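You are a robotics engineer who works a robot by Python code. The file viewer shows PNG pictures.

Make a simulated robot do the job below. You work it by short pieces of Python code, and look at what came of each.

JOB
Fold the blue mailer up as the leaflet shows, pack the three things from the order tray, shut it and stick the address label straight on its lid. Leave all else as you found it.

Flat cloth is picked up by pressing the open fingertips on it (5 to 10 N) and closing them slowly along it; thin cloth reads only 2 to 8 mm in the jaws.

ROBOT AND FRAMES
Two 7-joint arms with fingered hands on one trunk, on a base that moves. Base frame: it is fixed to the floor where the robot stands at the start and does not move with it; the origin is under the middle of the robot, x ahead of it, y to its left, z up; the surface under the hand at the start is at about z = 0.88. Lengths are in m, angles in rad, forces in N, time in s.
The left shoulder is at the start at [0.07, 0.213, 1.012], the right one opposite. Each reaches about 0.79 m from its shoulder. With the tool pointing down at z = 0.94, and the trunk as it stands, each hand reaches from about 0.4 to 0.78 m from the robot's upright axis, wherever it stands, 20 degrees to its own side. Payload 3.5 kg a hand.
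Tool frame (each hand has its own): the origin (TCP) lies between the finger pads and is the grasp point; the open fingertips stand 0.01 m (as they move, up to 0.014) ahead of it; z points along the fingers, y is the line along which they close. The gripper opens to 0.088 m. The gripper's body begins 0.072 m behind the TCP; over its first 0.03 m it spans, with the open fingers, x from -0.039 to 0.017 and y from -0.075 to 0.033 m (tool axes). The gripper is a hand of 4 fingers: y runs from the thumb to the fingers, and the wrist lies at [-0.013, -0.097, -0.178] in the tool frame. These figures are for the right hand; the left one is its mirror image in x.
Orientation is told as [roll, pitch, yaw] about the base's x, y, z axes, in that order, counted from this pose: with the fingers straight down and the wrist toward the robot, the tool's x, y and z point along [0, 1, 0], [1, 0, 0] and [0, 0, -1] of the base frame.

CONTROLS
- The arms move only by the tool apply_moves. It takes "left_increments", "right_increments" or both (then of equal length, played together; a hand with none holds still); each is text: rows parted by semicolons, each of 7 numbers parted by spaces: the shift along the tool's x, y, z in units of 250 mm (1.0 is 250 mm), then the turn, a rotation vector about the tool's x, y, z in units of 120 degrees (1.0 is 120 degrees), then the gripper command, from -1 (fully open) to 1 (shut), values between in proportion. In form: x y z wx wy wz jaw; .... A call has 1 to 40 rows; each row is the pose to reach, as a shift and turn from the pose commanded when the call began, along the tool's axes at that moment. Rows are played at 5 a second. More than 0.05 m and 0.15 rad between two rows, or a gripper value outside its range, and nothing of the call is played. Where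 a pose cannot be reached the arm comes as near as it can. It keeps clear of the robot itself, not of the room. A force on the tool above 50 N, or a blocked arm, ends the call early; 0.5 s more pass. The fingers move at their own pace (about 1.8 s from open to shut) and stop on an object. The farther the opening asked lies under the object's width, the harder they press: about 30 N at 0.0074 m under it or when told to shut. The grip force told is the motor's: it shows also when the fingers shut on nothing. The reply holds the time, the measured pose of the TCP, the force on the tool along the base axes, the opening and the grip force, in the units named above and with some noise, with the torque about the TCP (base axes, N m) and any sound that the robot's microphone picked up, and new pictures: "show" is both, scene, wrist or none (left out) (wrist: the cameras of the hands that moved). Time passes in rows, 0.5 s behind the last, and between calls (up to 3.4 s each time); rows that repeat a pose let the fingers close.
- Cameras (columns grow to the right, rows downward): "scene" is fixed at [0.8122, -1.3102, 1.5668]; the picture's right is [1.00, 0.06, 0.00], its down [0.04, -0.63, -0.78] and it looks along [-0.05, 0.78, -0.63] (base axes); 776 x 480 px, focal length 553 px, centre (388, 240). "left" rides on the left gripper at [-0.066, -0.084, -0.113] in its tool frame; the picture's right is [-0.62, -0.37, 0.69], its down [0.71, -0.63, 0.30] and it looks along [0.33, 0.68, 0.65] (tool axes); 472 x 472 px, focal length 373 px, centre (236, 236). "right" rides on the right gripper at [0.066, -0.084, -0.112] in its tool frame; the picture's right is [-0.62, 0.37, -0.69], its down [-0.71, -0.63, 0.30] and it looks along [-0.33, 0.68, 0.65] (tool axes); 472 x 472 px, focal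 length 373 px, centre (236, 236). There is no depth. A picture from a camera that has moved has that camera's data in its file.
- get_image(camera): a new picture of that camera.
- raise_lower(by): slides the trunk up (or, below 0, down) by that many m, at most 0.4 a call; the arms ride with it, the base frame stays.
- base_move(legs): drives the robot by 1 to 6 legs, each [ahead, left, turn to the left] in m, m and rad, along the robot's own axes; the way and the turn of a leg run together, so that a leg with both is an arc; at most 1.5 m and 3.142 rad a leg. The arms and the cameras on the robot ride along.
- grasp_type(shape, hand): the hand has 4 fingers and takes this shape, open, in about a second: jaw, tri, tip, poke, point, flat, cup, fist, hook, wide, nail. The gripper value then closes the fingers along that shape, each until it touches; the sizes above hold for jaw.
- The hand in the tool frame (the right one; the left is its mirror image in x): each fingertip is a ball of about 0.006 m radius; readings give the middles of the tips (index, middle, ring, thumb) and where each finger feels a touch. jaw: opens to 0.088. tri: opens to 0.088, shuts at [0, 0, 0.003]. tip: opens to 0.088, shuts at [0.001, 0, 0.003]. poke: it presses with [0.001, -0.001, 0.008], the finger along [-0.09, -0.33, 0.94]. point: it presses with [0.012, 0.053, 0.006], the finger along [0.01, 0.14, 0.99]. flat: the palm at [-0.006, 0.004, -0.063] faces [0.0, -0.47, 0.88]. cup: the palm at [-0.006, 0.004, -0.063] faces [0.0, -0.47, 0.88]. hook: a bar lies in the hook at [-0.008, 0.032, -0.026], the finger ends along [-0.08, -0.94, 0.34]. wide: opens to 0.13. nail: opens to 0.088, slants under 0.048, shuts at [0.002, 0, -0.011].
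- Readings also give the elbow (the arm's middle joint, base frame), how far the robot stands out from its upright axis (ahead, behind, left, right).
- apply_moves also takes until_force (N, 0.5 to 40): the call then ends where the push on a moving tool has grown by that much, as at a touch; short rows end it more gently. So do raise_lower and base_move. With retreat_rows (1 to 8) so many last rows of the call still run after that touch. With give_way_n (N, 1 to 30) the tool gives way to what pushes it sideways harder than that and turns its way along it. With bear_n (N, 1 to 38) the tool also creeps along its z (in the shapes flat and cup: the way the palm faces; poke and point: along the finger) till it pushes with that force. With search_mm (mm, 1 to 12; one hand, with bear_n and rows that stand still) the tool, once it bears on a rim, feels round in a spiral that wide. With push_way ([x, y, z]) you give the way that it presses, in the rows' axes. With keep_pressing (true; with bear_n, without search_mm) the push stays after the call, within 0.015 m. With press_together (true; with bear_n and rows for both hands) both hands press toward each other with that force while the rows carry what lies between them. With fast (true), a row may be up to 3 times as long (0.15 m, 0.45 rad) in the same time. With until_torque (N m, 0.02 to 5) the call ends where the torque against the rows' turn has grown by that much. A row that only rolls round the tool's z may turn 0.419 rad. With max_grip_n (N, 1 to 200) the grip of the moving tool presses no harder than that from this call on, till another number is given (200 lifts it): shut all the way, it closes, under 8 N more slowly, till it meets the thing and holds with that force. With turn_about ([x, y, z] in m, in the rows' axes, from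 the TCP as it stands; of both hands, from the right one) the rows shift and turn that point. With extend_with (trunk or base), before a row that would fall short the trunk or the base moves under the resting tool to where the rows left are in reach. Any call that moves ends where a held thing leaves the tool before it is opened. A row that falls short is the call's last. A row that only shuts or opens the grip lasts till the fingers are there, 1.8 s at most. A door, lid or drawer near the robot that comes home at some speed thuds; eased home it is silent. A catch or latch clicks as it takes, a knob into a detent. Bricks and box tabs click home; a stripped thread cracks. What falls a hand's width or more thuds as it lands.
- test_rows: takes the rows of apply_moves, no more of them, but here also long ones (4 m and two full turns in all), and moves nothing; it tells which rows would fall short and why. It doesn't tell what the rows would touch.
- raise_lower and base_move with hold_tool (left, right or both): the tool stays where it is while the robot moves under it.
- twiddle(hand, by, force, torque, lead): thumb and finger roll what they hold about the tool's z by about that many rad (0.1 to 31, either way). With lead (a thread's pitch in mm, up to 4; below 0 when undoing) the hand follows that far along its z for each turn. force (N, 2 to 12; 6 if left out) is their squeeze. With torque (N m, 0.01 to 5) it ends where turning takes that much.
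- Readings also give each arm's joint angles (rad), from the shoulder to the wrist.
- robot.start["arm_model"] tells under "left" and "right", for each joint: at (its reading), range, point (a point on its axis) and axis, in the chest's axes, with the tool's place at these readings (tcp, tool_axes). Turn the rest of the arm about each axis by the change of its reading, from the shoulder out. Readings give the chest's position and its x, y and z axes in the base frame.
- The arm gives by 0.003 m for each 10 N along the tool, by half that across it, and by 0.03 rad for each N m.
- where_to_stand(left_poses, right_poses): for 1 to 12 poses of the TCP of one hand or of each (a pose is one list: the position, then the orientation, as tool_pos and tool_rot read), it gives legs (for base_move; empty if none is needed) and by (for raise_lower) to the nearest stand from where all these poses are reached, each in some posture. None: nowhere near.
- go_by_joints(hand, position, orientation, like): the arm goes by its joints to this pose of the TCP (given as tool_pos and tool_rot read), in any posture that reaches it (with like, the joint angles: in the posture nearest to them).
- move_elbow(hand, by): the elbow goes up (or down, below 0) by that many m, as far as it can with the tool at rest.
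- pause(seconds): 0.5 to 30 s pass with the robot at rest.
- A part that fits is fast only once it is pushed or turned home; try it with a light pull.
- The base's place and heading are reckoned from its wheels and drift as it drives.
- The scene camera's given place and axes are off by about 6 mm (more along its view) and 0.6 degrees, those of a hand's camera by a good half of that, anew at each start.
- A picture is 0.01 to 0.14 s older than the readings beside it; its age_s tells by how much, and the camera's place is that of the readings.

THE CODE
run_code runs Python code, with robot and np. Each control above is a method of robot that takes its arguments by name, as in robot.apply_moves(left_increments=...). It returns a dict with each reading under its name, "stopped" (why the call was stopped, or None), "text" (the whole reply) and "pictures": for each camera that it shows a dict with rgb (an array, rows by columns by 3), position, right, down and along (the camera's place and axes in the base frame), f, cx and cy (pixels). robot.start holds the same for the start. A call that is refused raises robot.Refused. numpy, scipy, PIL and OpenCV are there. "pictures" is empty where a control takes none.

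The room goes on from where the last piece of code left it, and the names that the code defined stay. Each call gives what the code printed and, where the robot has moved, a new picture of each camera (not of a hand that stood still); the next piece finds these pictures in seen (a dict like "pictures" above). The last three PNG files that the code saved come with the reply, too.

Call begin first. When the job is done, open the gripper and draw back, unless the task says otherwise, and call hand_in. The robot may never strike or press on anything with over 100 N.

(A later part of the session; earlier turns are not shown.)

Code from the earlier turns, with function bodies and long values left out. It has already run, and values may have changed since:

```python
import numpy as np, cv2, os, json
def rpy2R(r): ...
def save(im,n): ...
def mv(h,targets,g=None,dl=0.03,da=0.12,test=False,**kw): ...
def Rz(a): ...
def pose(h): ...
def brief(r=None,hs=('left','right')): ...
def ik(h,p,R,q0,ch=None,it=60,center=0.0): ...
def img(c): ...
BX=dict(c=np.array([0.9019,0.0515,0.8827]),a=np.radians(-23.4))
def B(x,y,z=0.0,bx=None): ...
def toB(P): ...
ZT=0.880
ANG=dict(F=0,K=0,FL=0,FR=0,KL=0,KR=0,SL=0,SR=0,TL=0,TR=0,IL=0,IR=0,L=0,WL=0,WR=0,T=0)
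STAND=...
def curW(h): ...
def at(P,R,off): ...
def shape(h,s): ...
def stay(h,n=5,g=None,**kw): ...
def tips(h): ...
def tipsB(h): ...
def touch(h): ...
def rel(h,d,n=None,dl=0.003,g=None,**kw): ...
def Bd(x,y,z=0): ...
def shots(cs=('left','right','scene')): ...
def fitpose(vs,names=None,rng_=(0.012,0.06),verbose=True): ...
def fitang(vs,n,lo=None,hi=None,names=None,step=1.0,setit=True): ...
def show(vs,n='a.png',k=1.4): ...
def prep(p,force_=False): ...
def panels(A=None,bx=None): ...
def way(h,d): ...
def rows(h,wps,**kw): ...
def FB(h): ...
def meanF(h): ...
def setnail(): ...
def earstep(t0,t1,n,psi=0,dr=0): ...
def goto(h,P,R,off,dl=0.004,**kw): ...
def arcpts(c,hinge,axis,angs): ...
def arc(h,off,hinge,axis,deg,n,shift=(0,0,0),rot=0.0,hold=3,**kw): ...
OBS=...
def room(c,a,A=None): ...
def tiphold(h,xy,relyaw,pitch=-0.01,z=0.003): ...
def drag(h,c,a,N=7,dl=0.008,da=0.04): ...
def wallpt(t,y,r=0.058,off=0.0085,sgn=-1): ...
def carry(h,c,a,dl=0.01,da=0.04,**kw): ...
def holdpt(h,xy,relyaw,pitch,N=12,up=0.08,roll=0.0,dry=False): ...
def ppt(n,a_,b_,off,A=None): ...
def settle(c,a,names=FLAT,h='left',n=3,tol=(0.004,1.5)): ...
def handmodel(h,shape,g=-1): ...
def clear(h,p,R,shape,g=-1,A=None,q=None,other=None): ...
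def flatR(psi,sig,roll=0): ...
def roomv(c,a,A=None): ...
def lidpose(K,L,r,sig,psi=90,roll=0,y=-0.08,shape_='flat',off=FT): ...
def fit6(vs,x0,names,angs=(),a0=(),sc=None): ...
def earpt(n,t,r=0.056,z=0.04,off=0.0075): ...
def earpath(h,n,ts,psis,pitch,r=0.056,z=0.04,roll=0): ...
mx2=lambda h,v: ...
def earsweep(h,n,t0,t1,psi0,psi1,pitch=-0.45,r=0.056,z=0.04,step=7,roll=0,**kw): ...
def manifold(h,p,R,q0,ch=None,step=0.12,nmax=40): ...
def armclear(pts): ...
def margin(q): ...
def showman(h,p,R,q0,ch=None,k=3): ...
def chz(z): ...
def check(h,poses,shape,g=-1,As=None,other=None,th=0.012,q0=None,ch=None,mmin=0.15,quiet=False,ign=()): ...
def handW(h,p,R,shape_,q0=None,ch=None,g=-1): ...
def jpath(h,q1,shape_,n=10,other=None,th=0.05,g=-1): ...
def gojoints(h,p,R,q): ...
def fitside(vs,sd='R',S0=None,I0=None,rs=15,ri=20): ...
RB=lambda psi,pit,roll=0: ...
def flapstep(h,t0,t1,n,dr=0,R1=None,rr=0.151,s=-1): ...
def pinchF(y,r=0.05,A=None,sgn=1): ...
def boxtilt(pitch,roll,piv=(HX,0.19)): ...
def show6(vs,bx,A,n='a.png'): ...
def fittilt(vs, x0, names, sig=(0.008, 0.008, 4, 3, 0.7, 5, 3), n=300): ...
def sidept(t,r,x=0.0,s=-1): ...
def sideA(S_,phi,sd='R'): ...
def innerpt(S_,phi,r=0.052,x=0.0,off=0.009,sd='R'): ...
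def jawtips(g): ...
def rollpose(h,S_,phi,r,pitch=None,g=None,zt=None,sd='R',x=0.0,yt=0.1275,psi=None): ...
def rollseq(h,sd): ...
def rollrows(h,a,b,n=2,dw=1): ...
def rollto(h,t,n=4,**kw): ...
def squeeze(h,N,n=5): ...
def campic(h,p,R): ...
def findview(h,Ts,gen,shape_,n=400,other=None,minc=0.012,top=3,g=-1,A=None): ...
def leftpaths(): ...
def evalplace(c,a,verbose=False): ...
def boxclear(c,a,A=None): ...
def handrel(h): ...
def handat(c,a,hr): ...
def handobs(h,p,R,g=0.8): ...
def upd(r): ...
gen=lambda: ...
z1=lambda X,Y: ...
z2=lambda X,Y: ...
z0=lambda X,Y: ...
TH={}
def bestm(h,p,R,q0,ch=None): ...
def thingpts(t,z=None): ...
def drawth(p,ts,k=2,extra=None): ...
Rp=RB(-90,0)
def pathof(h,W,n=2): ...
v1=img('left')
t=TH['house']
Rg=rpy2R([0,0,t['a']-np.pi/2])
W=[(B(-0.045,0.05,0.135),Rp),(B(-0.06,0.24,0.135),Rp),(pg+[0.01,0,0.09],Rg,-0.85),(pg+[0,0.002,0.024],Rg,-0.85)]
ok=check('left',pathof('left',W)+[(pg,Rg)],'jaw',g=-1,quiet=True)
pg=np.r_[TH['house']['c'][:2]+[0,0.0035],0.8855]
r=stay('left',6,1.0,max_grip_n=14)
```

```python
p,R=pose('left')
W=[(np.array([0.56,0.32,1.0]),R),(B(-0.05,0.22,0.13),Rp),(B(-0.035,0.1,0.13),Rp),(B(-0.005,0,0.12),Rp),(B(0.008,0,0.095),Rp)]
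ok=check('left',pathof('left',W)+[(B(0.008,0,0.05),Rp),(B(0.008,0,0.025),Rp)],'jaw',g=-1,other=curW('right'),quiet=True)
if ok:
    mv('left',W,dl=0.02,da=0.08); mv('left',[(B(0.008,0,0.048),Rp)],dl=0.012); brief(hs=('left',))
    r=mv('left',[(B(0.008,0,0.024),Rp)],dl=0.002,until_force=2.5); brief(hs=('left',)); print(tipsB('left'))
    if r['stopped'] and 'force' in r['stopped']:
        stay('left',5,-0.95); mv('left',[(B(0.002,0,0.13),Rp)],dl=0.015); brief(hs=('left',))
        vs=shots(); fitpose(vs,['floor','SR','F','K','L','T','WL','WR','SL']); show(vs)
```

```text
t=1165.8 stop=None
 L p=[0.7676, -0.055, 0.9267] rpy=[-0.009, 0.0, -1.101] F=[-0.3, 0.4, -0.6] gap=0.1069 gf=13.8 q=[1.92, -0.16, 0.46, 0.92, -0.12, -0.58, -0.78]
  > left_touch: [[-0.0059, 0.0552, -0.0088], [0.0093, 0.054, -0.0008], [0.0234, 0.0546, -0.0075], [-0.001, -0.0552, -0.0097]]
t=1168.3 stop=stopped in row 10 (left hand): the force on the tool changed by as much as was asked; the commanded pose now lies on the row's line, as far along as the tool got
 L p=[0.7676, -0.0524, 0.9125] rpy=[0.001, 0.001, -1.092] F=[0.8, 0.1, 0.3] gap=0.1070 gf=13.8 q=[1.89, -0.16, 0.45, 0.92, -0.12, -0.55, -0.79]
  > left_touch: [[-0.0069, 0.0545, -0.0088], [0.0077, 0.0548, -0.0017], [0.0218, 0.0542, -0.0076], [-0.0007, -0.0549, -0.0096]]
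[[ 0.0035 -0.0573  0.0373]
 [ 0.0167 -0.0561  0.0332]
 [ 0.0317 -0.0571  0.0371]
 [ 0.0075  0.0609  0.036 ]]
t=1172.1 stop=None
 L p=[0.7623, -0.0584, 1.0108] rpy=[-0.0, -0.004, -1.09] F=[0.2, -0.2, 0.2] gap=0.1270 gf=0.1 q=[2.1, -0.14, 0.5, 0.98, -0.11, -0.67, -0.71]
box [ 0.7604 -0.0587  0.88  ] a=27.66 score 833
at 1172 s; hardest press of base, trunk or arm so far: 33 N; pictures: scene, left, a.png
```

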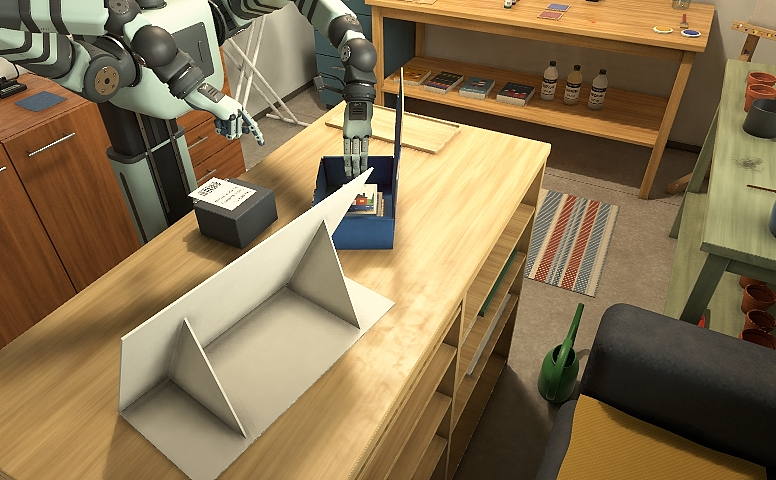

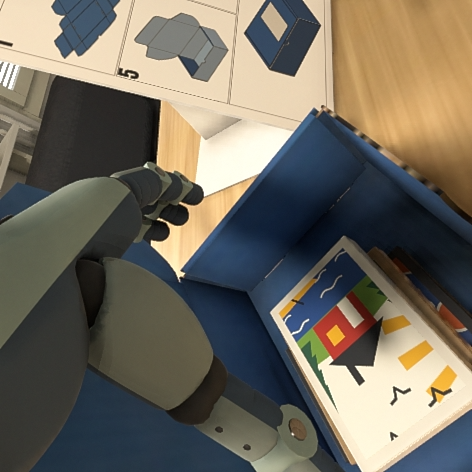

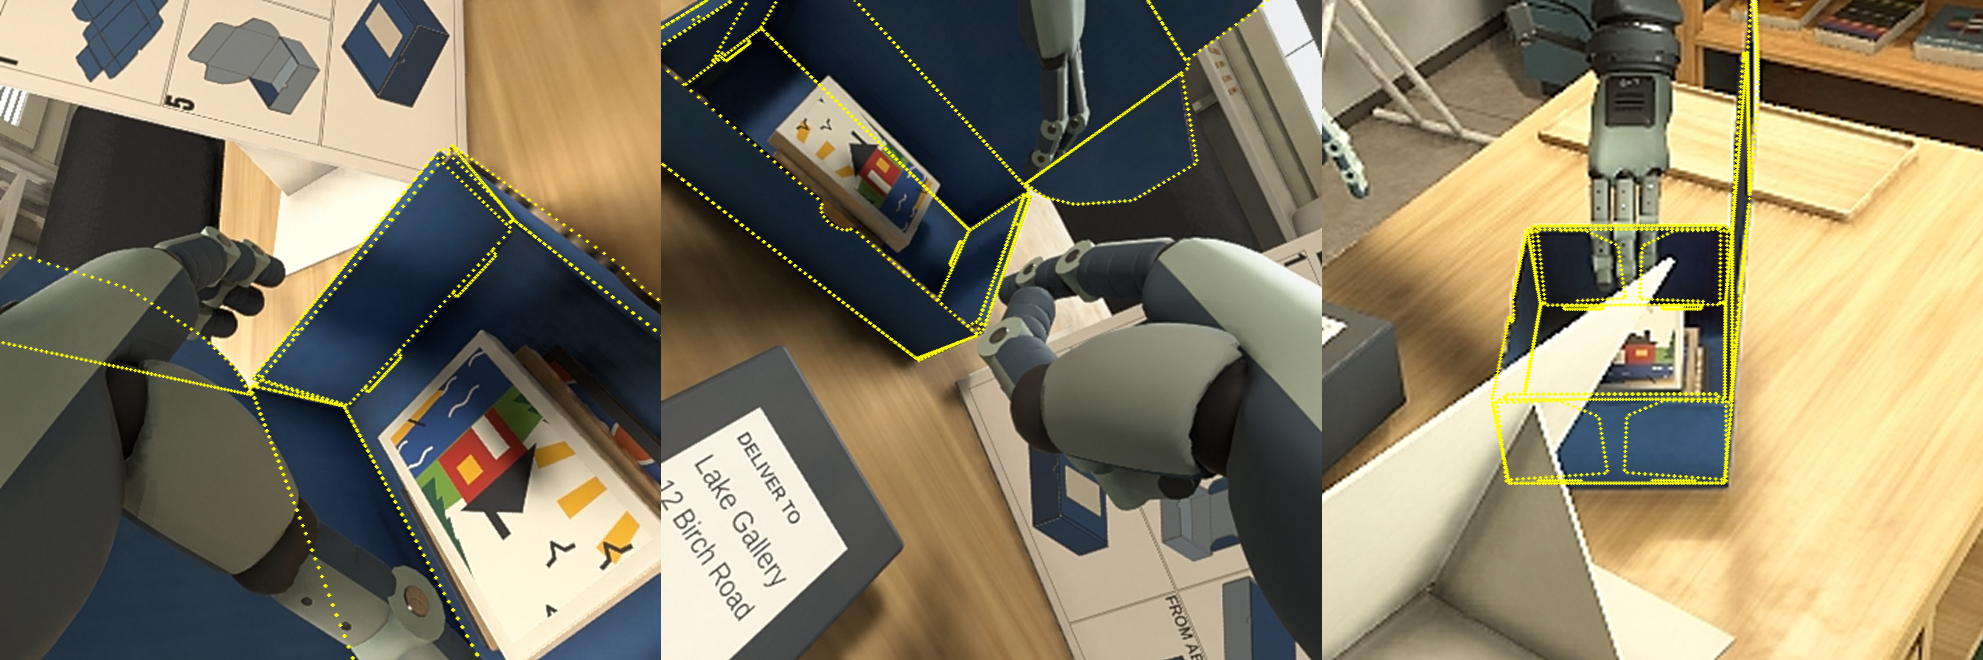

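```python
for n in ['L','T','WL','WR','F','K','SL']:
    (O,R),poly=panels()[n]; print(n,np.round(toB(O),4),np.round((Rz(-BX['a'])@R).T,2).tolist(),np.round(poly,4).tolist())
(O,R),poly=STAND; print(np.round([O+R@np.r_[p,0] for p in poly],3))
```

```text
L [0.0822 0.     0.0754] [[0.07, 0.0, 1.0], [-0.0, 1.0, 0.0], [-1.0, 0.0, 0.07]] [[0.0, -0.108], [0.151, -0.108], [0.151, 0.108], [0.0, 0.108]]
T [0.0934 0.     0.226 ] [[0.07, 0.0, 1.0], [-0.0, 1.0, 0.0], [-1.0, 0.0, 0.07]] [[0.0, -0.103], [0.052, -0.103], [0.063, -0.098], [0.067, -0.087], [0.067, 0.087], [0.063, 0.098], [0.052, 0.103], [0.0, 0.103]]
WL [0.0822 0.108  0.0754] [[-0.0, 1.0, 0.0], [-0.07, -0.0, -1.0], [-1.0, 0.0, 0.07]] [[0.0, -0.002], [0.02, -0.008], [0.04, -0.025], [0.064, -0.066], [0.064, -0.122], [0.0, -0.145]]
WR [ 0.0822 -0.108   0.0754] [[-0.07, -1.0, 0.0], [0.07, 0.0, 1.0], [-1.0, 0.07, 0.07]] [[0.0, 0.002], [0.02, 0.008], [0.04, 0.025], [0.064, 0.066], [0.064, 0.122], [0.0, 0.145]]
F [-0.0765 -0.      0.0026] [[-0.07, -0.0, 1.0], [0.0, -1.0, 0.0], [1.0, 0.0, 0.07]] [[0.0, -0.116], [0.072, -0.116], [0.072, 0.116], [0.0, 0.116]]
K [0.0765 0.     0.0026] [[0.08, 0.0, 1.0], [-0.0, 1.0, 0.0], [-1.0, 0.0, 0.08]] [[0.0, -0.116], [0.073, -0.116], [0.073, 0.116], [0.0, 0.116]]
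SL [0.     0.1175 0.0026] [[-0.0, 0.0, 1.0], [-1.0, 0.0, 0.0], [0.0, -1.0, 0.0]] [[0.0, -0.078], [0.0735, -0.078], [0.0735, 0.078], [0.0, 0.078]]
[[ 0.772 -0.232  0.88 ]
 [ 0.711 -0.648  0.88 ]
 [ 0.862 -0.67   1.144]
 [ 0.923 -0.254  1.144]]
at 1172 s; hardest press of base, trunk or arm so far: 33 N; pictures: none, as the robot has not moved
```

```python
OBS.pop('things',None)
def HS(h,phi,dl=0,rho=0):
    # finger heading phi (deg, box frame; given for the left hand, mirrored for the right), tilted down by dl
    s=1 if h=='left' else -1; f=np.radians(phi*s); d=np.radians(dl)
    z=np.array([np.cos(f)*np.cos(d),np.sin(f)*np.cos(d),-np.sin(d)]); y=s*np.array([-np.sin(f),np.cos(f),0]); x=np.cross(y,z)
    return Rz(BX['a'])@np.c_[x,y,z]@Rz(np.radians(rho*s))
PTC=np.array([0.012,0.053,0.0])
def wingpt(h,W,r=0.05,al=0.07,off=0.0075,A=None):
    n='WL' if h=='left' else 'WR'; return ppt(n,r,-al if h=='left' else al,-off,{**(A or {}),n:W})
def JT(h,g): 
    f,t=jawtips(g); return mx2(h,f),t
def survey(c,a,z):
    old=dict(BX); BX['c']=np.array([c[0],c[1],ZT]); BX['a']=np.radians(a); ch=chz(z); out=[]
    q0={'left':np.array([2.3,0.5,0.3,1.6,0,-0.3,-0.8]),'right':np.array([2.5,0.6,0.6,1.8,0.5,0,-0.4])}
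    def m(h,poses):
        mm=9; ac=9; q=q0[h]
        for p,R in poses:
            q,e,pts=ik(h,p,R,q,ch,it=70,center=0.15); mm=min(mm,margin(q) if e<1e-3 else -e); ac=min(ac,armclear(pts)[0])
        return '%.2f/%.0f'%(mm,ac*1000)
    for h in('left','right'):
        out.append(h[0]+'wing '+m(h,[at(wingpt(h,W),HS(h,-85,20),mx2(h,PTC)) for W in(-10,45,90)]))
        out.append(h[0]+'guide '+m(h,[at(wingpt(h,98,al=0.1,A={'L':L}),HS(h,-100,15,-0),JT(h,-0.1)[1]) for L in(5,40)]))
        out.append(h[0]+'pinch '+m(h,[pinchF(0.04 if h=='left' else -0.04)]))
    out.append('anvil '+m('left',[at(ppt('L',0.128,0.0,0.0072,{'L':10}),HS('left',-55,0),mx2('left',PTC))]))
    out.append('sweep '+m('right',[at(ppt('T',0.053,0.0,-0.0075,{'L':10,'T':T}),RB(0,-0.2),JT('right',-1)[0]) for T in(-15,45,92)]))
    print(c,a,z,' '.join(out),'|',room(c,a)); BX.update(old)
for c,a in [((0.68,0.07),0),((0.70,0.05),0),((0.72,0.05),5),((0.72,0.03),10),((0.66,0.07),0)]:
    for z in [1.15,1.24]: survey(c,a,z)
```

```text
(0.68, 0.07) 0 1.15 lwing 0.50/131 lguide 0.89/111 lpinch 0.26/183 rwing 0.42/69 rguide 0.79/49 rpinch 0.32/183 anvil 0.40/98 sweep 0.26/266 | tray/floor 62  disp/floor 100  stand/WR 159
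(0.68, 0.07) 0 1.24 lwing 0.65/131 lguide 0.92/111 lpinch 0.37/183 rwing 0.57/69 rguide 0.96/49 rpinch 0.27/183 anvil 0.43/95 sweep 0.24/327 | tray/floor 62  disp/floor 100  stand/WR 159
(0.7, 0.05) 0 1.15 lwing 0.56/131 lguide 0.96/111 lpinch 0.37/183 rwing 0.51/70 rguide 0.90/52 rpinch 0.40/169 anvil 0.51/114 sweep 0.31/264 | tray/floor 83  disp/SR 80  stand/WR 134
(0.7, 0.05) 0 1.24 lwing 0.71/131 lguide 0.92/111 lpinch 0.48/183 rwing 0.66/70 rguide 0.95/52 rpinch 0.36/169 anvil 0.43/98 sweep 0.31/319 | tray/floor 83  disp/SR 80  stand/WR 134
(0.72, 0.05) 5 1.15 lwing 0.53/131 lguide 0.93/111 lpinch 0.47/183 rwing 0.71/74 rguide 1.02/57 rpinch 0.50/158 anvil 0.58/125 sweep 0.33/261 | tray/SL 76  disp/F 80  stand/WR 132
(0.72, 0.05) 5 1.24 lwing 0.68/131 lguide 0.92/111 lpinch 0.46/183 rwing 0.86/74 rguide 0.90/58 rpinch 0.48/158 anvil 0.36/98 sweep 0.37/311 | tray/SL 76  disp/F 80  stand/WR 132
(0.72, 0.03) 10 1.15 lwing 0.42/131 lguide 0.78/111 lpinch 0.36/183 rwing 0.85/76 rguide 0.83/63 rpinch 0.50/137 anvil 0.62/134 sweep 0.44/261 | tray/SL 91  disp/F 63  stand/WR 120
(0.72, 0.03) 10 1.24 lwing 0.57/131 lguide 0.91/111 lpinch 0.32/183 rwing 0.98/76 rguide 0.61/62 rpinch 0.59/137 anvil 0.44/131 sweep 0.47/295 | tray/SL 91  disp/F 63  stand/WR 120
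(0.66, 0.07) 0 1.15 lwing 0.43/131 lguide 0.80/111 lpinch 0.18/183 rwing 0.34/69 rguide 0.70/49 rpinch 0.29/183 anvil 0.33/85 sweep 0.28/266 | tray/floor 62  disp/floor 100  stand/WR 168
(0.66, 0.07) 0 1.24 lwing 0.57/131 lguide 0.92/111 lpinch 0.30/183 rwing 0.49/69 rguide 0.87/49 rpinch 0.22/183 anvil 0.41/93 sweep 0.22/327 | tray/floor 62  disp/floor 100  stand/WR 168
at 1172 s; hardest press of base, trunk or arm so far: 33 N; pictures: none, as the robot has not moved
```

```python
OBS.pop('things',None)
mv('left',[(B(-0.03,0.03,0.14),RB(-75,0))]); shape('left','jaw'); stay('left',2,0.3,max_grip_n=200)
fitang(vs,'F',80,95); fitang(vs,'K',80,95,names=['K','L','T','WL','WR']); fitang(vs,'L',-8,8,names=['L','T','WL','WR']); print()
pp,Rq=pinchF(0.06,0.052)
W=[(pp+[0,0,0.075],Rq),(pp+[0,0,0.04],Rq),(pp,Rq)]
ok=check('left',pathof('left',W,3),'jaw',g=0.3,other=curW('right'))
q1=check.q
hr=(Rz(-BX['a'])@(pp-BX['c']),Rz(-BX['a'])@Rq)
c0=BX['c'][:2].copy(); a0=np.degrees(BX['a']); c1=np.array([0.72,0.055]); a1=4
print(check('left',[handat(c0+(c1-c0)*s,a0+(a1-a0)*s,hr) for s in(0.25,0.5,0.75,1)],'jaw',g=1,q0=q1,quiet=True),check.mm)
for s in(0,0.25,0.5,0.75,1): print(room(c0+(c1-c0)*s,a0+(a1-a0)*s))
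```

```text
F=88.5 (170/136); K=85.5 (402/254); L=0.2 (290/211); 
0 ok   [2.3, -0.1, 0.9, 1.5, 0.6, -0.1, -0.3] m0.33 arm/disp 245 
1 ok   [2.3, -0.2, 1.0, 1.5, 1.0, -0.1, 0.1] m0.21 arm/disp 222 
2 BAD  [2.2, -0.4, 1.1, 1.3, 1.4, -0.2, 0.4] m0.02 arm/disp 202 cam/o.index:6 cam/o.palm:10
3 BAD  [2.2, -0.4, 1.1, 1.3, 1.4, -0.2, 0.5] m0.02 arm/disp 191 cam/o.index:6 cam/o.thumb:9
4 BAD  [2.2, -0.4, 1.1, 1.3, 1.4, -0.1, 0.5] m0.02 arm/disp 180 cam/o.thumb:2 cam/o.index:7
5 BAD  [2.1, -0.4, 1.1, 1.3, 1.4, -0.1, 0.5] m0.02 arm/disp 169 cam/o.thumb:-1 cam/o.index:10
6 BAD  [2.1, -0.4, 1.1, 1.3, 1.4, -0.1, 0.5] m0.02 arm/disp 156 cam/o.thumb:3
7 BAD  [2.0, -0.4, 1.1, 1.3, 1.4, -0.0, 0.5] m0.02 arm/disp 144 
8 BAD  [2.0, -0.4, 1.1, 1.2, 1.4, 0.0, 0.5] m0.02 arm/disp 132 
0 BAD  [2.1, -0.3, 0.9, 1.6, 1.2, 0.0, 0.6] m0.14 arm/disp 156 thumb/F:-7 mid/SL:-7 mid/TL:-7 mid/FL:-4 mid/IL:-2 thumb/IL:6 index/F:8 thumb/TL:8 thumb/FL:9 mid/F:9 thumb/SL:10 index/IL:12
False 0.13828811886598302
tray/WL 165  disp/F 86  stand/floor 41
tray/SL 142  disp/F 84  stand/floor 78
tray/SL 118  disp/F 75  stand/WR 100
tray/SL 94  disp/SR 69  stand/WR 115
tray/SL 72  disp/SR 85  stand/WR 136
at 1176 s; hardest press of base, trunk or arm so far: 33 N; pictures: scene, left
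```

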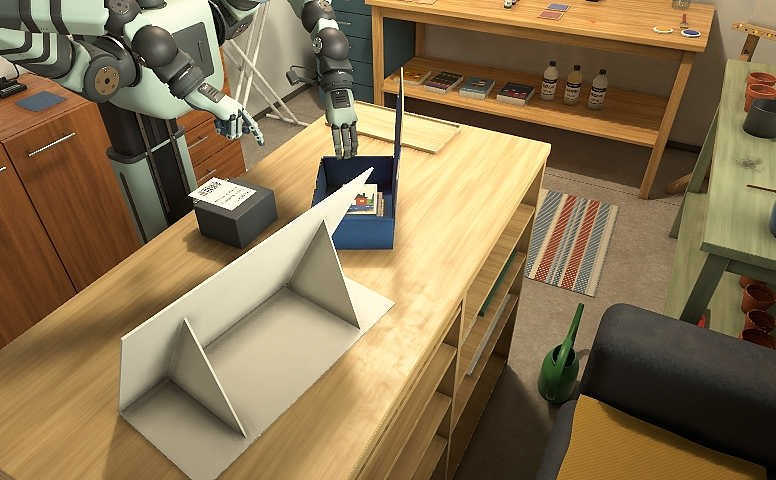

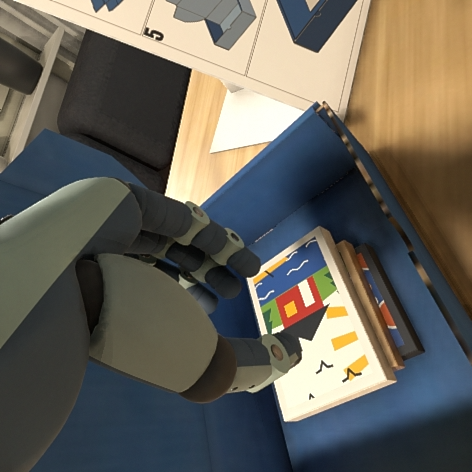

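```python
pp,Rq=B(-0.015,0.1135,0.052),RB(-90,0)
W=[(pp+[0,0,0.075],Rq),(pp+[0,0,0.04],Rq),(pp,Rq)]
ok=check('left',pathof('left',W,2),'jaw',g=0.3,other=curW('right'))
q1=check.q
hr=(Rz(-BX['a'])@(pp-BX['c']),Rz(-BX['a'])@Rq)
ok2=check('left',[handat(c0+(c1-c0)*s,a0+(a1-a0)*s,hr) for s in(0.25,0.5,0.75,1)],'jaw',g=1,q0=q1,quiet=True); print(ok2,check.mm)
if ok and ok2:
    mv('left',W[:2]); mv('left',W[2:],dl=0.005,until_force=4); brief(hs=('left',)); print(tipsB('left'))
    stay('left',7,1.0,max_grip_n=30); brief(hs=('left',)); print(tipsB('left'))
```

```text
0 ok   [2.3, 0.1, 0.6, 1.5, 0.1, -0.4, -0.8] m0.47 arm/table 272 
1 ok   [2.3, 0.2, 0.6, 1.6, 0.1, -0.4, -1.0] m0.62 arm/table 265 
2 ok   [2.2, 0.2, 0.7, 1.6, 0.2, -0.4, -1.0] m0.65 arm/table 247 
3 ok   [2.2, 0.3, 0.7, 1.6, 0.2, -0.4, -1.1] m0.67 arm/table 230 
4 ok   [2.1, 0.3, 0.8, 1.6, 0.3, -0.3, -1.1] m0.69 arm/table 210 thumb/SL:11 thumb/TL:12 index/IL:12 mid/IL:12
5 ok   [2.0, 0.3, 0.8, 1.6, 0.3, -0.3, -1.2] m0.70 arm/table 190 thumb/SL:11 mid/KL:11 index/IL:12 mid/IL:12
True 0.7790324706965154
t=1179.5 stop=None
 L p=[0.6945, 0.034, 0.9345] rpy=[-0.002, -0.003, -1.089] F=[0.6, -0.1, 0.1] gap=0.0304 gf=0.0 q=[2.22, 0.08, 0.37, 1.58, -0.2, -0.29, -0.89]
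[[-0.0206  0.0912  0.0509]
 [-0.0059  0.0907  0.0515]
 [ 0.0069  0.0914  0.0545]
 [-0.015   0.135   0.0515]]
t=1181.9 stop=None
 L p=[0.6954, 0.0344, 0.9353] rpy=[-0.001, -0.007, -1.09] F=[0.4, -0.7, 2.3] gap=0.0004 gf=30.1 q=[2.21, 0.08, 0.37, 1.57, -0.2, -0.29, -0.89]
  > left_mean force: [0.0, -0.18, 0.52]
  > left_touch: [[-0.0054, -0.0002, 0.0038], [0.0081, 0.0001, 0.002], [0.0223, 0.0001, 0.0005], [-0.0013, -0.0086, 0.0015]]
  > right_mean force: [0.01, -0.01, 0.0]
[[-0.0191  0.1092  0.051 ]
 [-0.0054  0.1083  0.0538]
 [ 0.0088  0.1084  0.054 ]
 [-0.0146  0.1247  0.0529]]
at 1182 s; hardest press of base, trunk or arm so far: 33 N; pictures: scene, left
```

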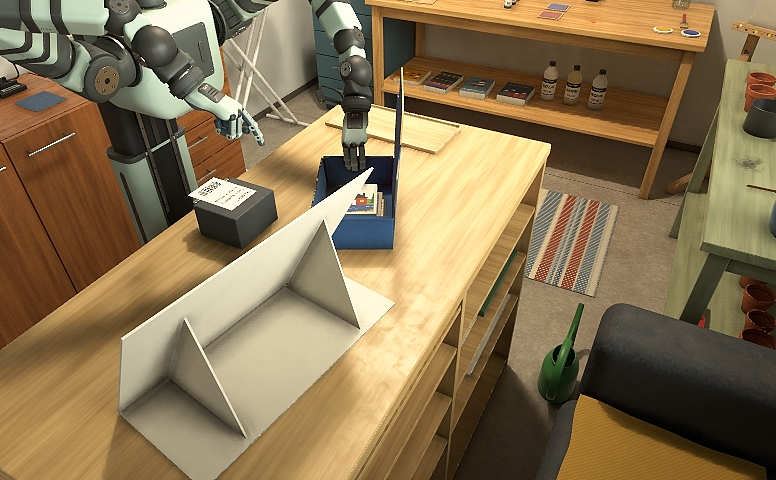

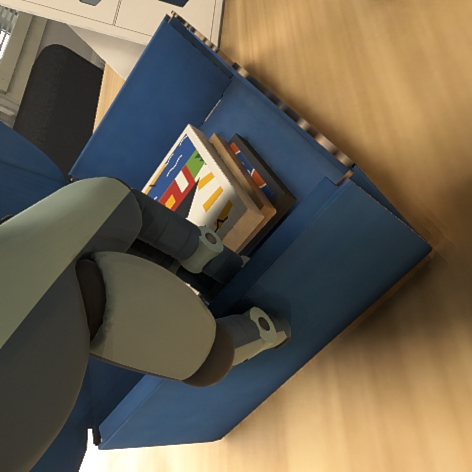

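```python
carry('left',c1,a1-1,dl=0.006,da=0.025); brief(hs=('left',))
vs=shots(); NM=['floor','SR','F','K','L','T','WL','WR','SL']; fitpose(vs,NM,rng_=(0.015,0.14)); show(vs)
```

```text
t=1186.6 stop=None
 L p=[0.6995, 0.1667, 0.935] rpy=[-0.009, -0.006, -1.518] F=[-1.3, -0.9, 2.9] gap=0.0000 gf=30.3 q=[2.13, 0.31, 0.2, 1.35, -0.46, -0.8, -1.34]
  > left_mean force: [-0.69, -1.18, 2.29]
  > left_touch: [[-0.0053, 0.0023, 0.0044], [0.0082, 0.0006, 0.0026], [0.0224, -0.0019, 0.0001], [-0.0006, -0.0093, 0.0023]]
  > right_mean force: [0.28, 0.4, -0.16]
box [0.7355 0.0585 0.88  ] a=10.79 score 666
at 1187 s; hardest press of base, trunk or arm so far: 33 N; pictures: scene, left, a.png
```

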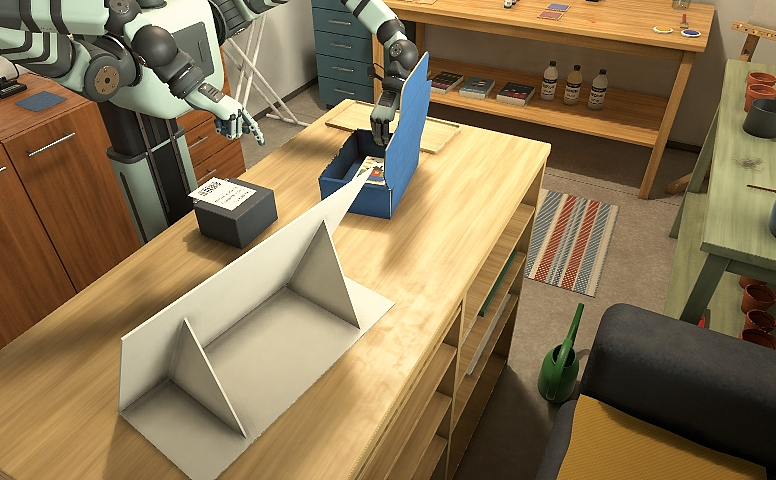

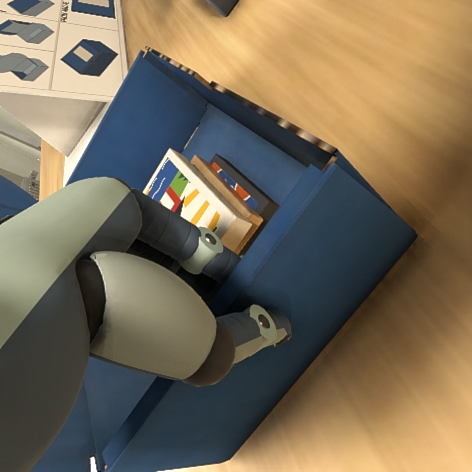

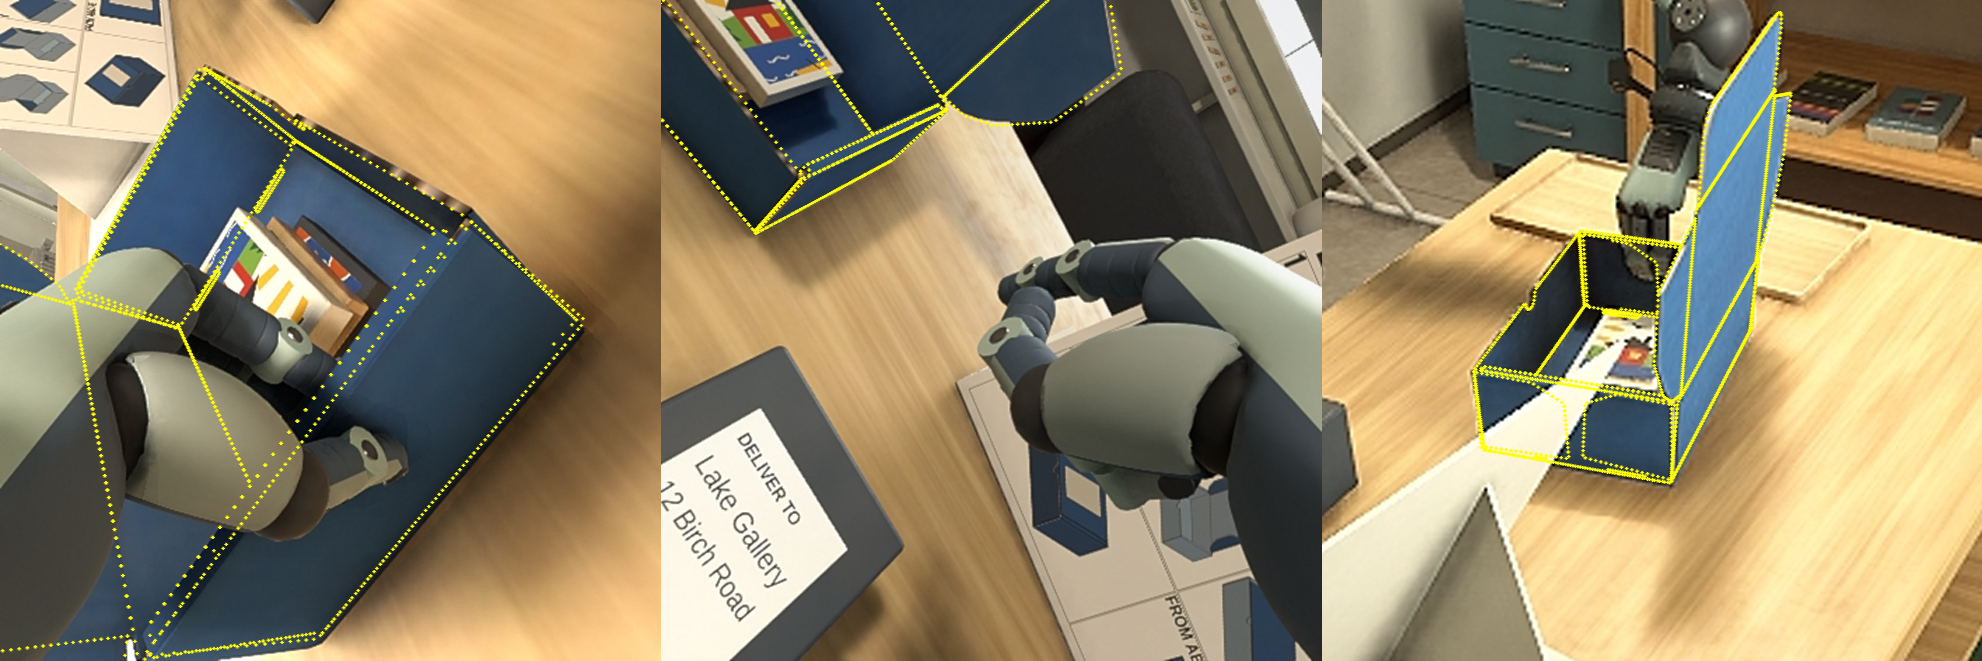

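```python
carry('left',(0.724,0.055),5,dl=0.004,da=0.02)
stay('left',10,bear_n=12,keep_pressing=True); brief(hs=('left',))
vs=shots(); fitpose(vs,NM,rng_=(0.01,0.08)); fitang(vs,'K',80,95,names=['K','L','T','WL','WR']); fitang(vs,'L',-8,8,names=['L','T','WL','WR']); fitang(vs,'WR',-10,15); print()
h='right'; Rw=HS(h,-85,20)
def wingpose(h,W,Rw,r=0.05,al=0.072,off=0.0075,A=None): return at(wingpt(h,W,r,al,off,A),Rw,mx2(h,PTC))
p0=wingpose(h,-14,Rw)
W=[(p0[0]+Bd(-0.06,-0.07,0.03),Rw),(p0[0]+Bd(0,-0.04,0.01),Rw),p0]
print(check(h,pathof(h,W,3),'point',other=curW('left')))
Ws=[0,20,40,60,80,92]
print(check(h,[wingpose(h,w,Rw) for w in Ws],'point',As=[{'WR':w} for w in Ws],other=curW('left'),q0=check.q))
```

```text
t=1190.5 stop=None
 L p=[0.6994, 0.1656, 0.9335] rpy=[-0.004, -0.005, -1.617] F=[-0.8, 2.4, 12.7] gap=0.0000 gf=29.7 q=[2.09, 0.3, 0.21, 1.28, -0.5, -0.88, -1.38]
  > left_mean force: [0.43, 1.73, 10.89]
  > left_touch: [[-0.0047, 0.0018, 0.004], [0.0081, -0.0008, 0.0038], [0.0218, -0.0048, -0.0021], [-0.0009, -0.0088, 0.0025]]
  > right_mean force: [-0.15, -0.12, -0.05]
box [0.7347 0.0583 0.88  ] a=10.78 score 640
K=85.5 (178/149); L=0.2 (120/106); WR=-1.5 (51/45); 
0 ok   [2.5, 1.1, 0.9, 2.0, 0.7, -0.3, -0.7] m0.49 arm/disp 231 
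1 ok   [2.1, 1.1, 1.0, 1.7, 0.4, -0.4, -0.5] m0.85 arm/disp 182 
2 ok   [1.7, 0.9, 1.1, 1.3, -0.1, -0.6, -0.2] m1.19 arm/stand 122 
3 ok   [1.7, 0.9, 1.1, 1.2, -0.1, -0.6, -0.2] m1.19 arm/stand 105 
4 ok   [1.6, 0.8, 1.1, 1.1, -0.1, -0.6, -0.2] m1.09 arm/stand 88 
5 ok   [1.6, 0.7, 1.2, 1.0, -0.2, -0.7, -0.1] m0.96 arm/stand 71 
6 ok   [1.6, 0.7, 1.1, 1.0, -0.2, -0.6, -0.1] m1.00 arm/stand 73 
7 ok   [1.6, 0.7, 1.1, 1.1, -0.2, -0.6, -0.1] m1.03 arm/stand 75 thumb/WR:9
8 ok   [1.6, 0.6, 1.1, 1.1, -0.2, -0.5, -0.1] m1.05 arm/stand 78 thumb/WR:2 index/WR:7 mid/WR:10
True
0 ok   [1.6, 0.7, 1.1, 1.2, -0.2, -0.5, -0.1] m1.09 arm/stand 87 index/WR:0
1 ok   [1.7, 0.7, 1.0, 1.3, -0.2, -0.5, -0.1] m1.15 arm/disp 90 index/WR:2 thumb/WR:10
2 ok   [1.7, 0.8, 1.0, 1.4, -0.2, -0.4, -0.1] m1.12 arm/disp 87 index/WR:1 thumb/WR:10
3 ok   [1.7, 0.8, 1.0, 1.5, -0.2, -0.4, -0.2] m1.02 arm/disp 84 index/WR:1
4 ok   [1.8, 0.8, 1.0, 1.6, -0.2, -0.3, -0.2] m0.95 arm/disp 82 index/WR:-0
5 ok   [1.8, 0.8, 1.0, 1.6, -0.2, -0.3, -0.2] m0.93 arm/disp 82 index/WR:-0
True
at 1191 s; hardest press of base, trunk or arm so far: 33 N; pictures: scene, left
```

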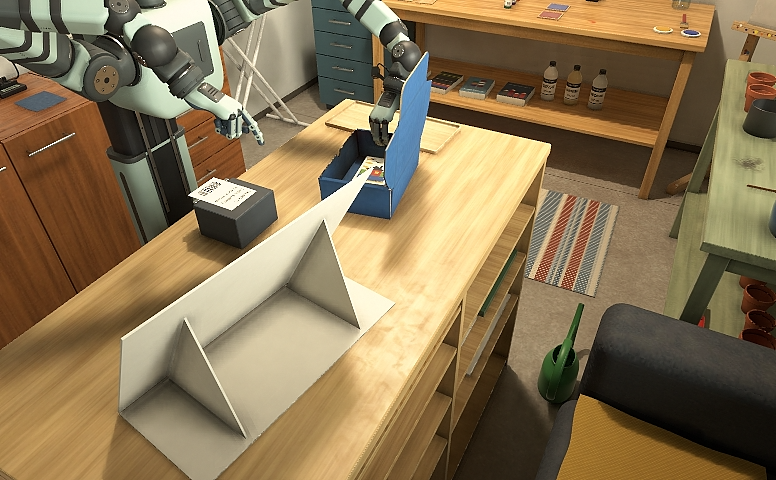

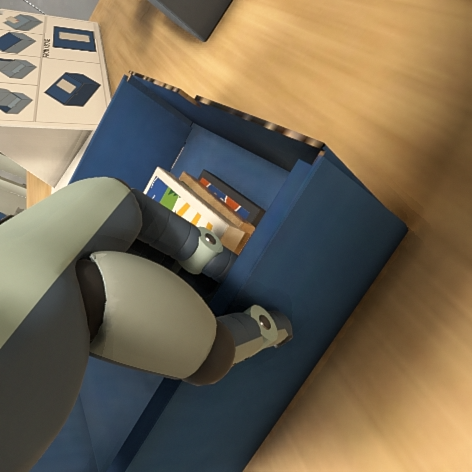

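```python
p,R=pose('left'); mv('left',[(p+[0,0,0.002],RB(-90,0))],da=0.04); stay('left',10,bear_n=12,keep_pressing=True); brief(hs=('left',))
p0=wingpose(h,-9,Rw)
W=[(p0[0]+Bd(-0.06,-0.07,0.03),Rw),(p0[0]+Bd(0,-0.035,0.01),Rw)]
mv(h,W,dl=0.025); stay(h,2); brief(hs=(h,))
vs=shots(); fitpose(vs,NM,rng_=(0.006,0.04)); fitang(vs,'L',-8,8,names=['L','T','WL','WR']); fitang(vs,'WR',-10,15); show(vs); print(tipsB(h))
```

```text
t=1194.4 stop=None
 L p=[0.6993, 0.1652, 0.9333] rpy=[0.007, -0.007, -1.39] F=[-1.9, 2.2, 11.9] gap=0.0000 gf=29.5 q=[2.17, 0.31, 0.18, 1.44, -0.42, -0.67, -1.28]
  > left_mean force: [-1.88, 2.11, 11.52]
  > left_touch: [[-0.0053, 0.0001, 0.0026], [0.0091, 0.0003, 0.0029], [0.0224, -0.0005, 0.0013], [0.0013, -0.0088, 0.0022]]
  > right_mean force: [-0.02, -0.25, -0.03]
t=1198.8 stop=None
 R p=[0.8214, -0.1172, 1.0264] rpy=[1.225, -0.002, 0.101] F=[-0.2, -0.7, 0.4] gap=0.0000 gf=0.1 q=[1.65, 0.69, 1.07, 1.05, -0.22, -0.63, -0.08]
  > left_mean force: [-0.54, 1.95, 11.09]
  > left_touch: [[-0.0052, 0.0005, 0.0038], [0.0094, -0.0005, 0.0033], [0.0232, 0.0006, -0.0006], [0.0005, -0.0096, 0.0023]]
  > right_mean force: [-0.16, -0.1, 0.03]
box [0.7348 0.0616 0.88  ] a=10.62 score 657
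L=0.8 (163/111); WR=4.8 (76/54); [[ 0.105  -0.1916  0.1575]
 [ 0.0427 -0.2391  0.1554]
 [ 0.039  -0.2469  0.1443]
 [ 0.0762 -0.2108  0.1682]]
at 1199 s; hardest press of base, trunk or arm so far: 33 N; pictures: scene, right, left, a.png
```

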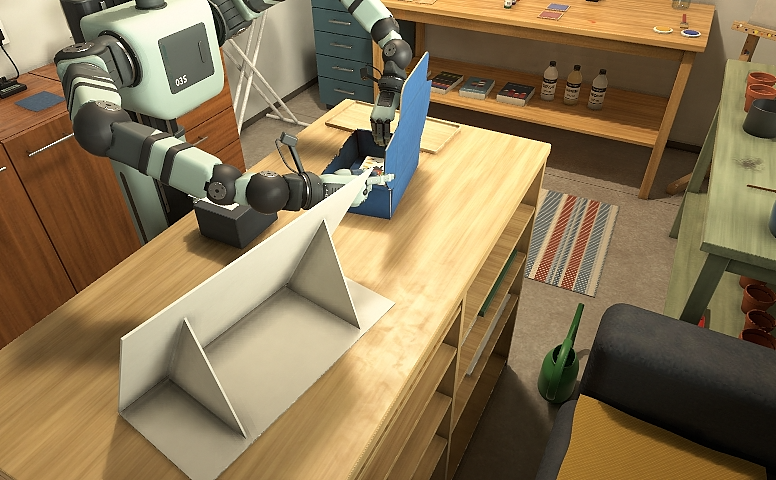

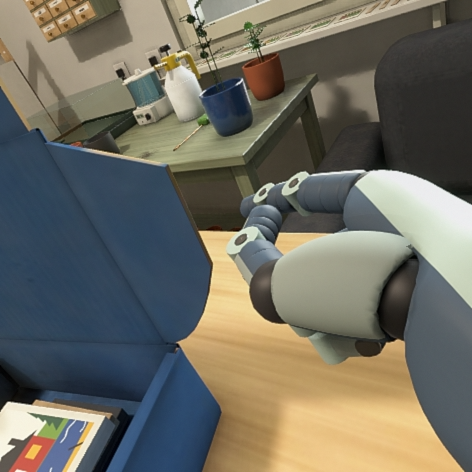

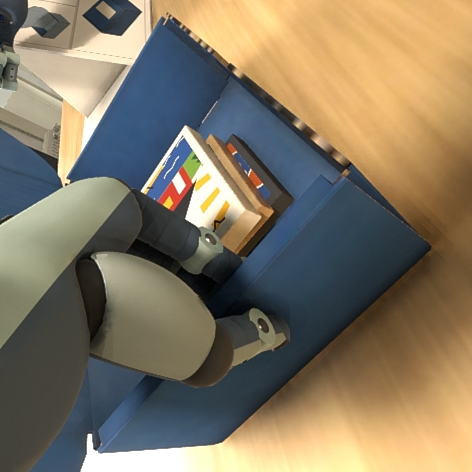

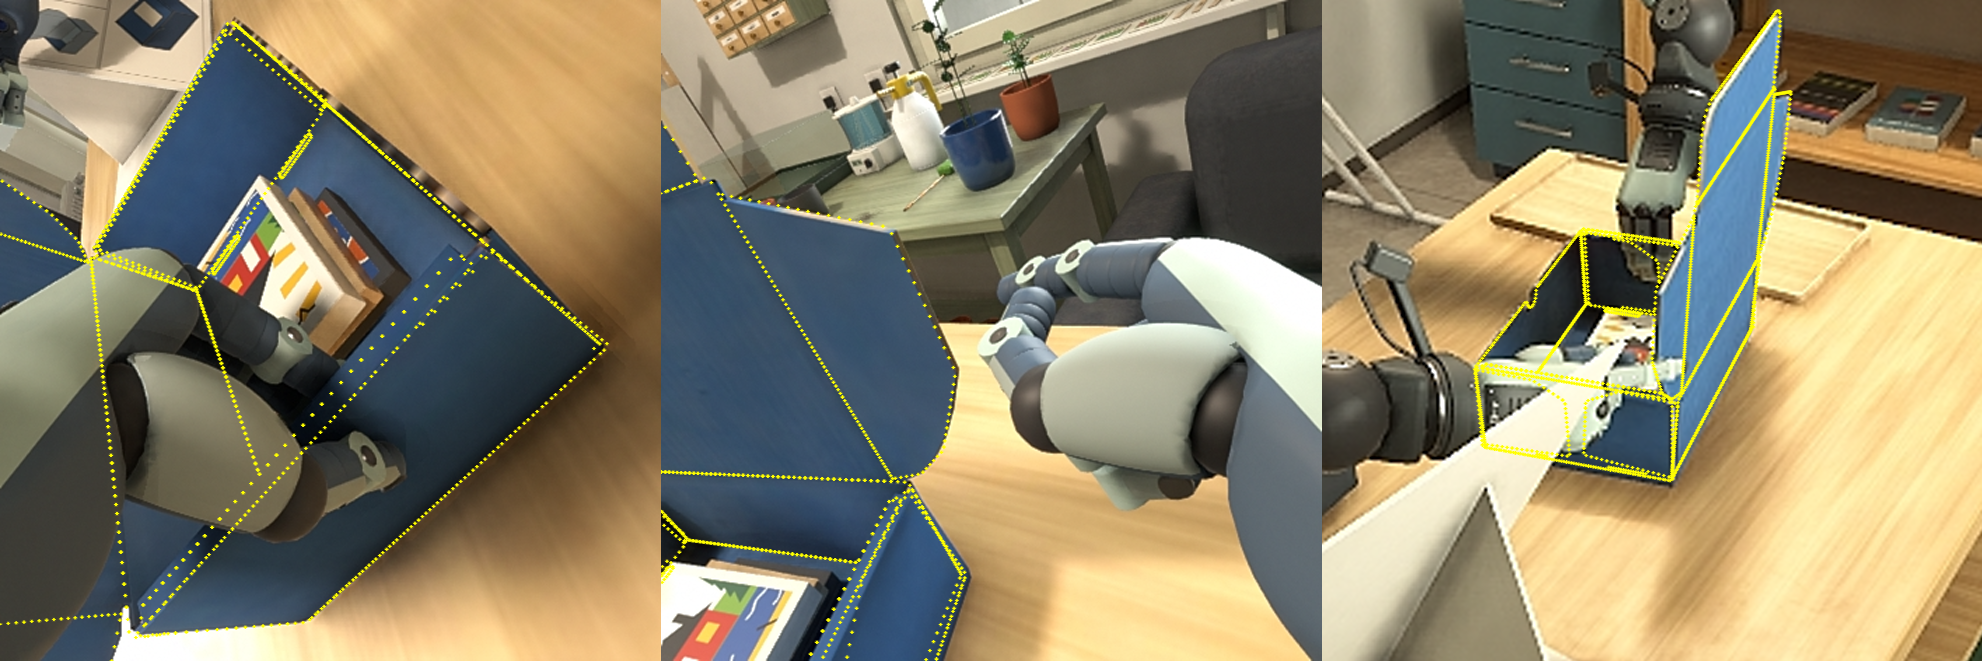

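```python
Rw=HS(h,-85,20); ANG['L']=0.5
mv(h,[wingpose(h,-5,Rw)],dl=0.008)
def wsweep(h,w0,w1,Rw,step=6,A=None,**kw):
    k=int(np.ceil(abs(w1-w0)/step)); w=[wingpose(h,x,Rw,A=A,**kw) for x in np.linspace(w0,w1,k+1)[1:]]; return rows(h,w+[w[-1]]*3)
wsweep(h,-5,50,Rw,A={'L':2}); print(meanF(h),touch(h),tipsB(h)[0],meanF('left'))
vs=shots(('right','scene')); ANG['WR']=48; fitang(vs,'L',-8,20,names=['L','T','WL']); fitang(vs,'WR',20,70); show(vs)
```

```text
[ 1.3 -2.5 -0.6] right_touch: [[0.0122, 0.0487, 0.0025], -, -, -] [ 0.0519 -0.1489  0.1481] [-0.8  2.4 11. ]
L=8.8 (101/74); WR=55.5 (53/39);
at 1203 s; hardest press of base, trunk or arm so far: 33 N; pictures: scene, right, a.png
```

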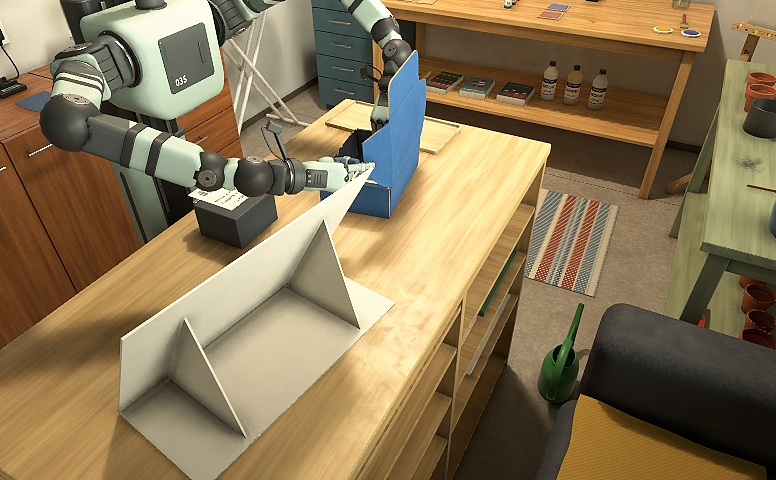

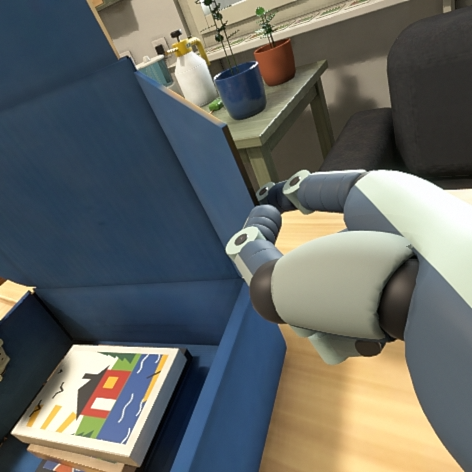

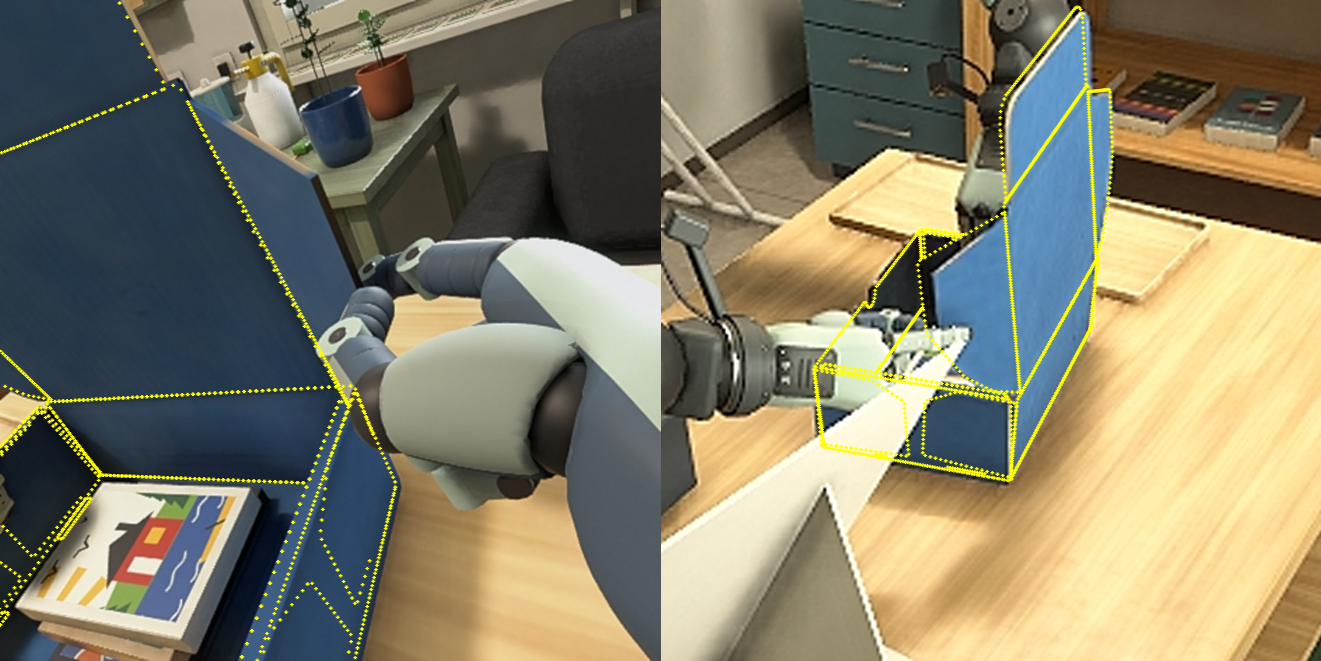

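```python
wsweep(h,50,91,Rw,A={'L':4}); print(meanF(h),touch(h),tipsB(h)[0],meanF('left'))
vs=shots(('right','scene')); ANG['WR']=90; fitang(vs,'L',-8,20,names=['L','T','WL']); fitang(vs,'WR',75,105); show(vs,'b.png')
wsweep(h,91,50,Rw,A={'L':3},step=8); p,R=pose(h); mv(h,[(p+Bd(0,-0.04,0.01),R)],dl=0.01)
vs=shots(); ANG['WR']=58; fitpose(vs,['floor','SR','F','K','SL'],rng_=(0.005,0.03)); fitang(vs,'L',-8,20,names=['L','T','WL']); fitang(vs,'WR',30,85); show(vs)
```

```text
[ 0.9 -2.3 -0.6] right_touch: [[0.0145, 0.0567, 0.0035], -, -, -] [ 0.0321 -0.1128  0.1487] [-0.5  1.9 10.7]
L=4.0 (123/87); WR=91.5 (54/41); box [0.7338 0.0606 0.88  ] a=9.87 score 538
L=3.2 (129/90); WR=55.8 (101/65);
at 1209 s; hardest press of base, trunk or arm so far: 33 N; pictures: scene, right, b.png, a.png
```

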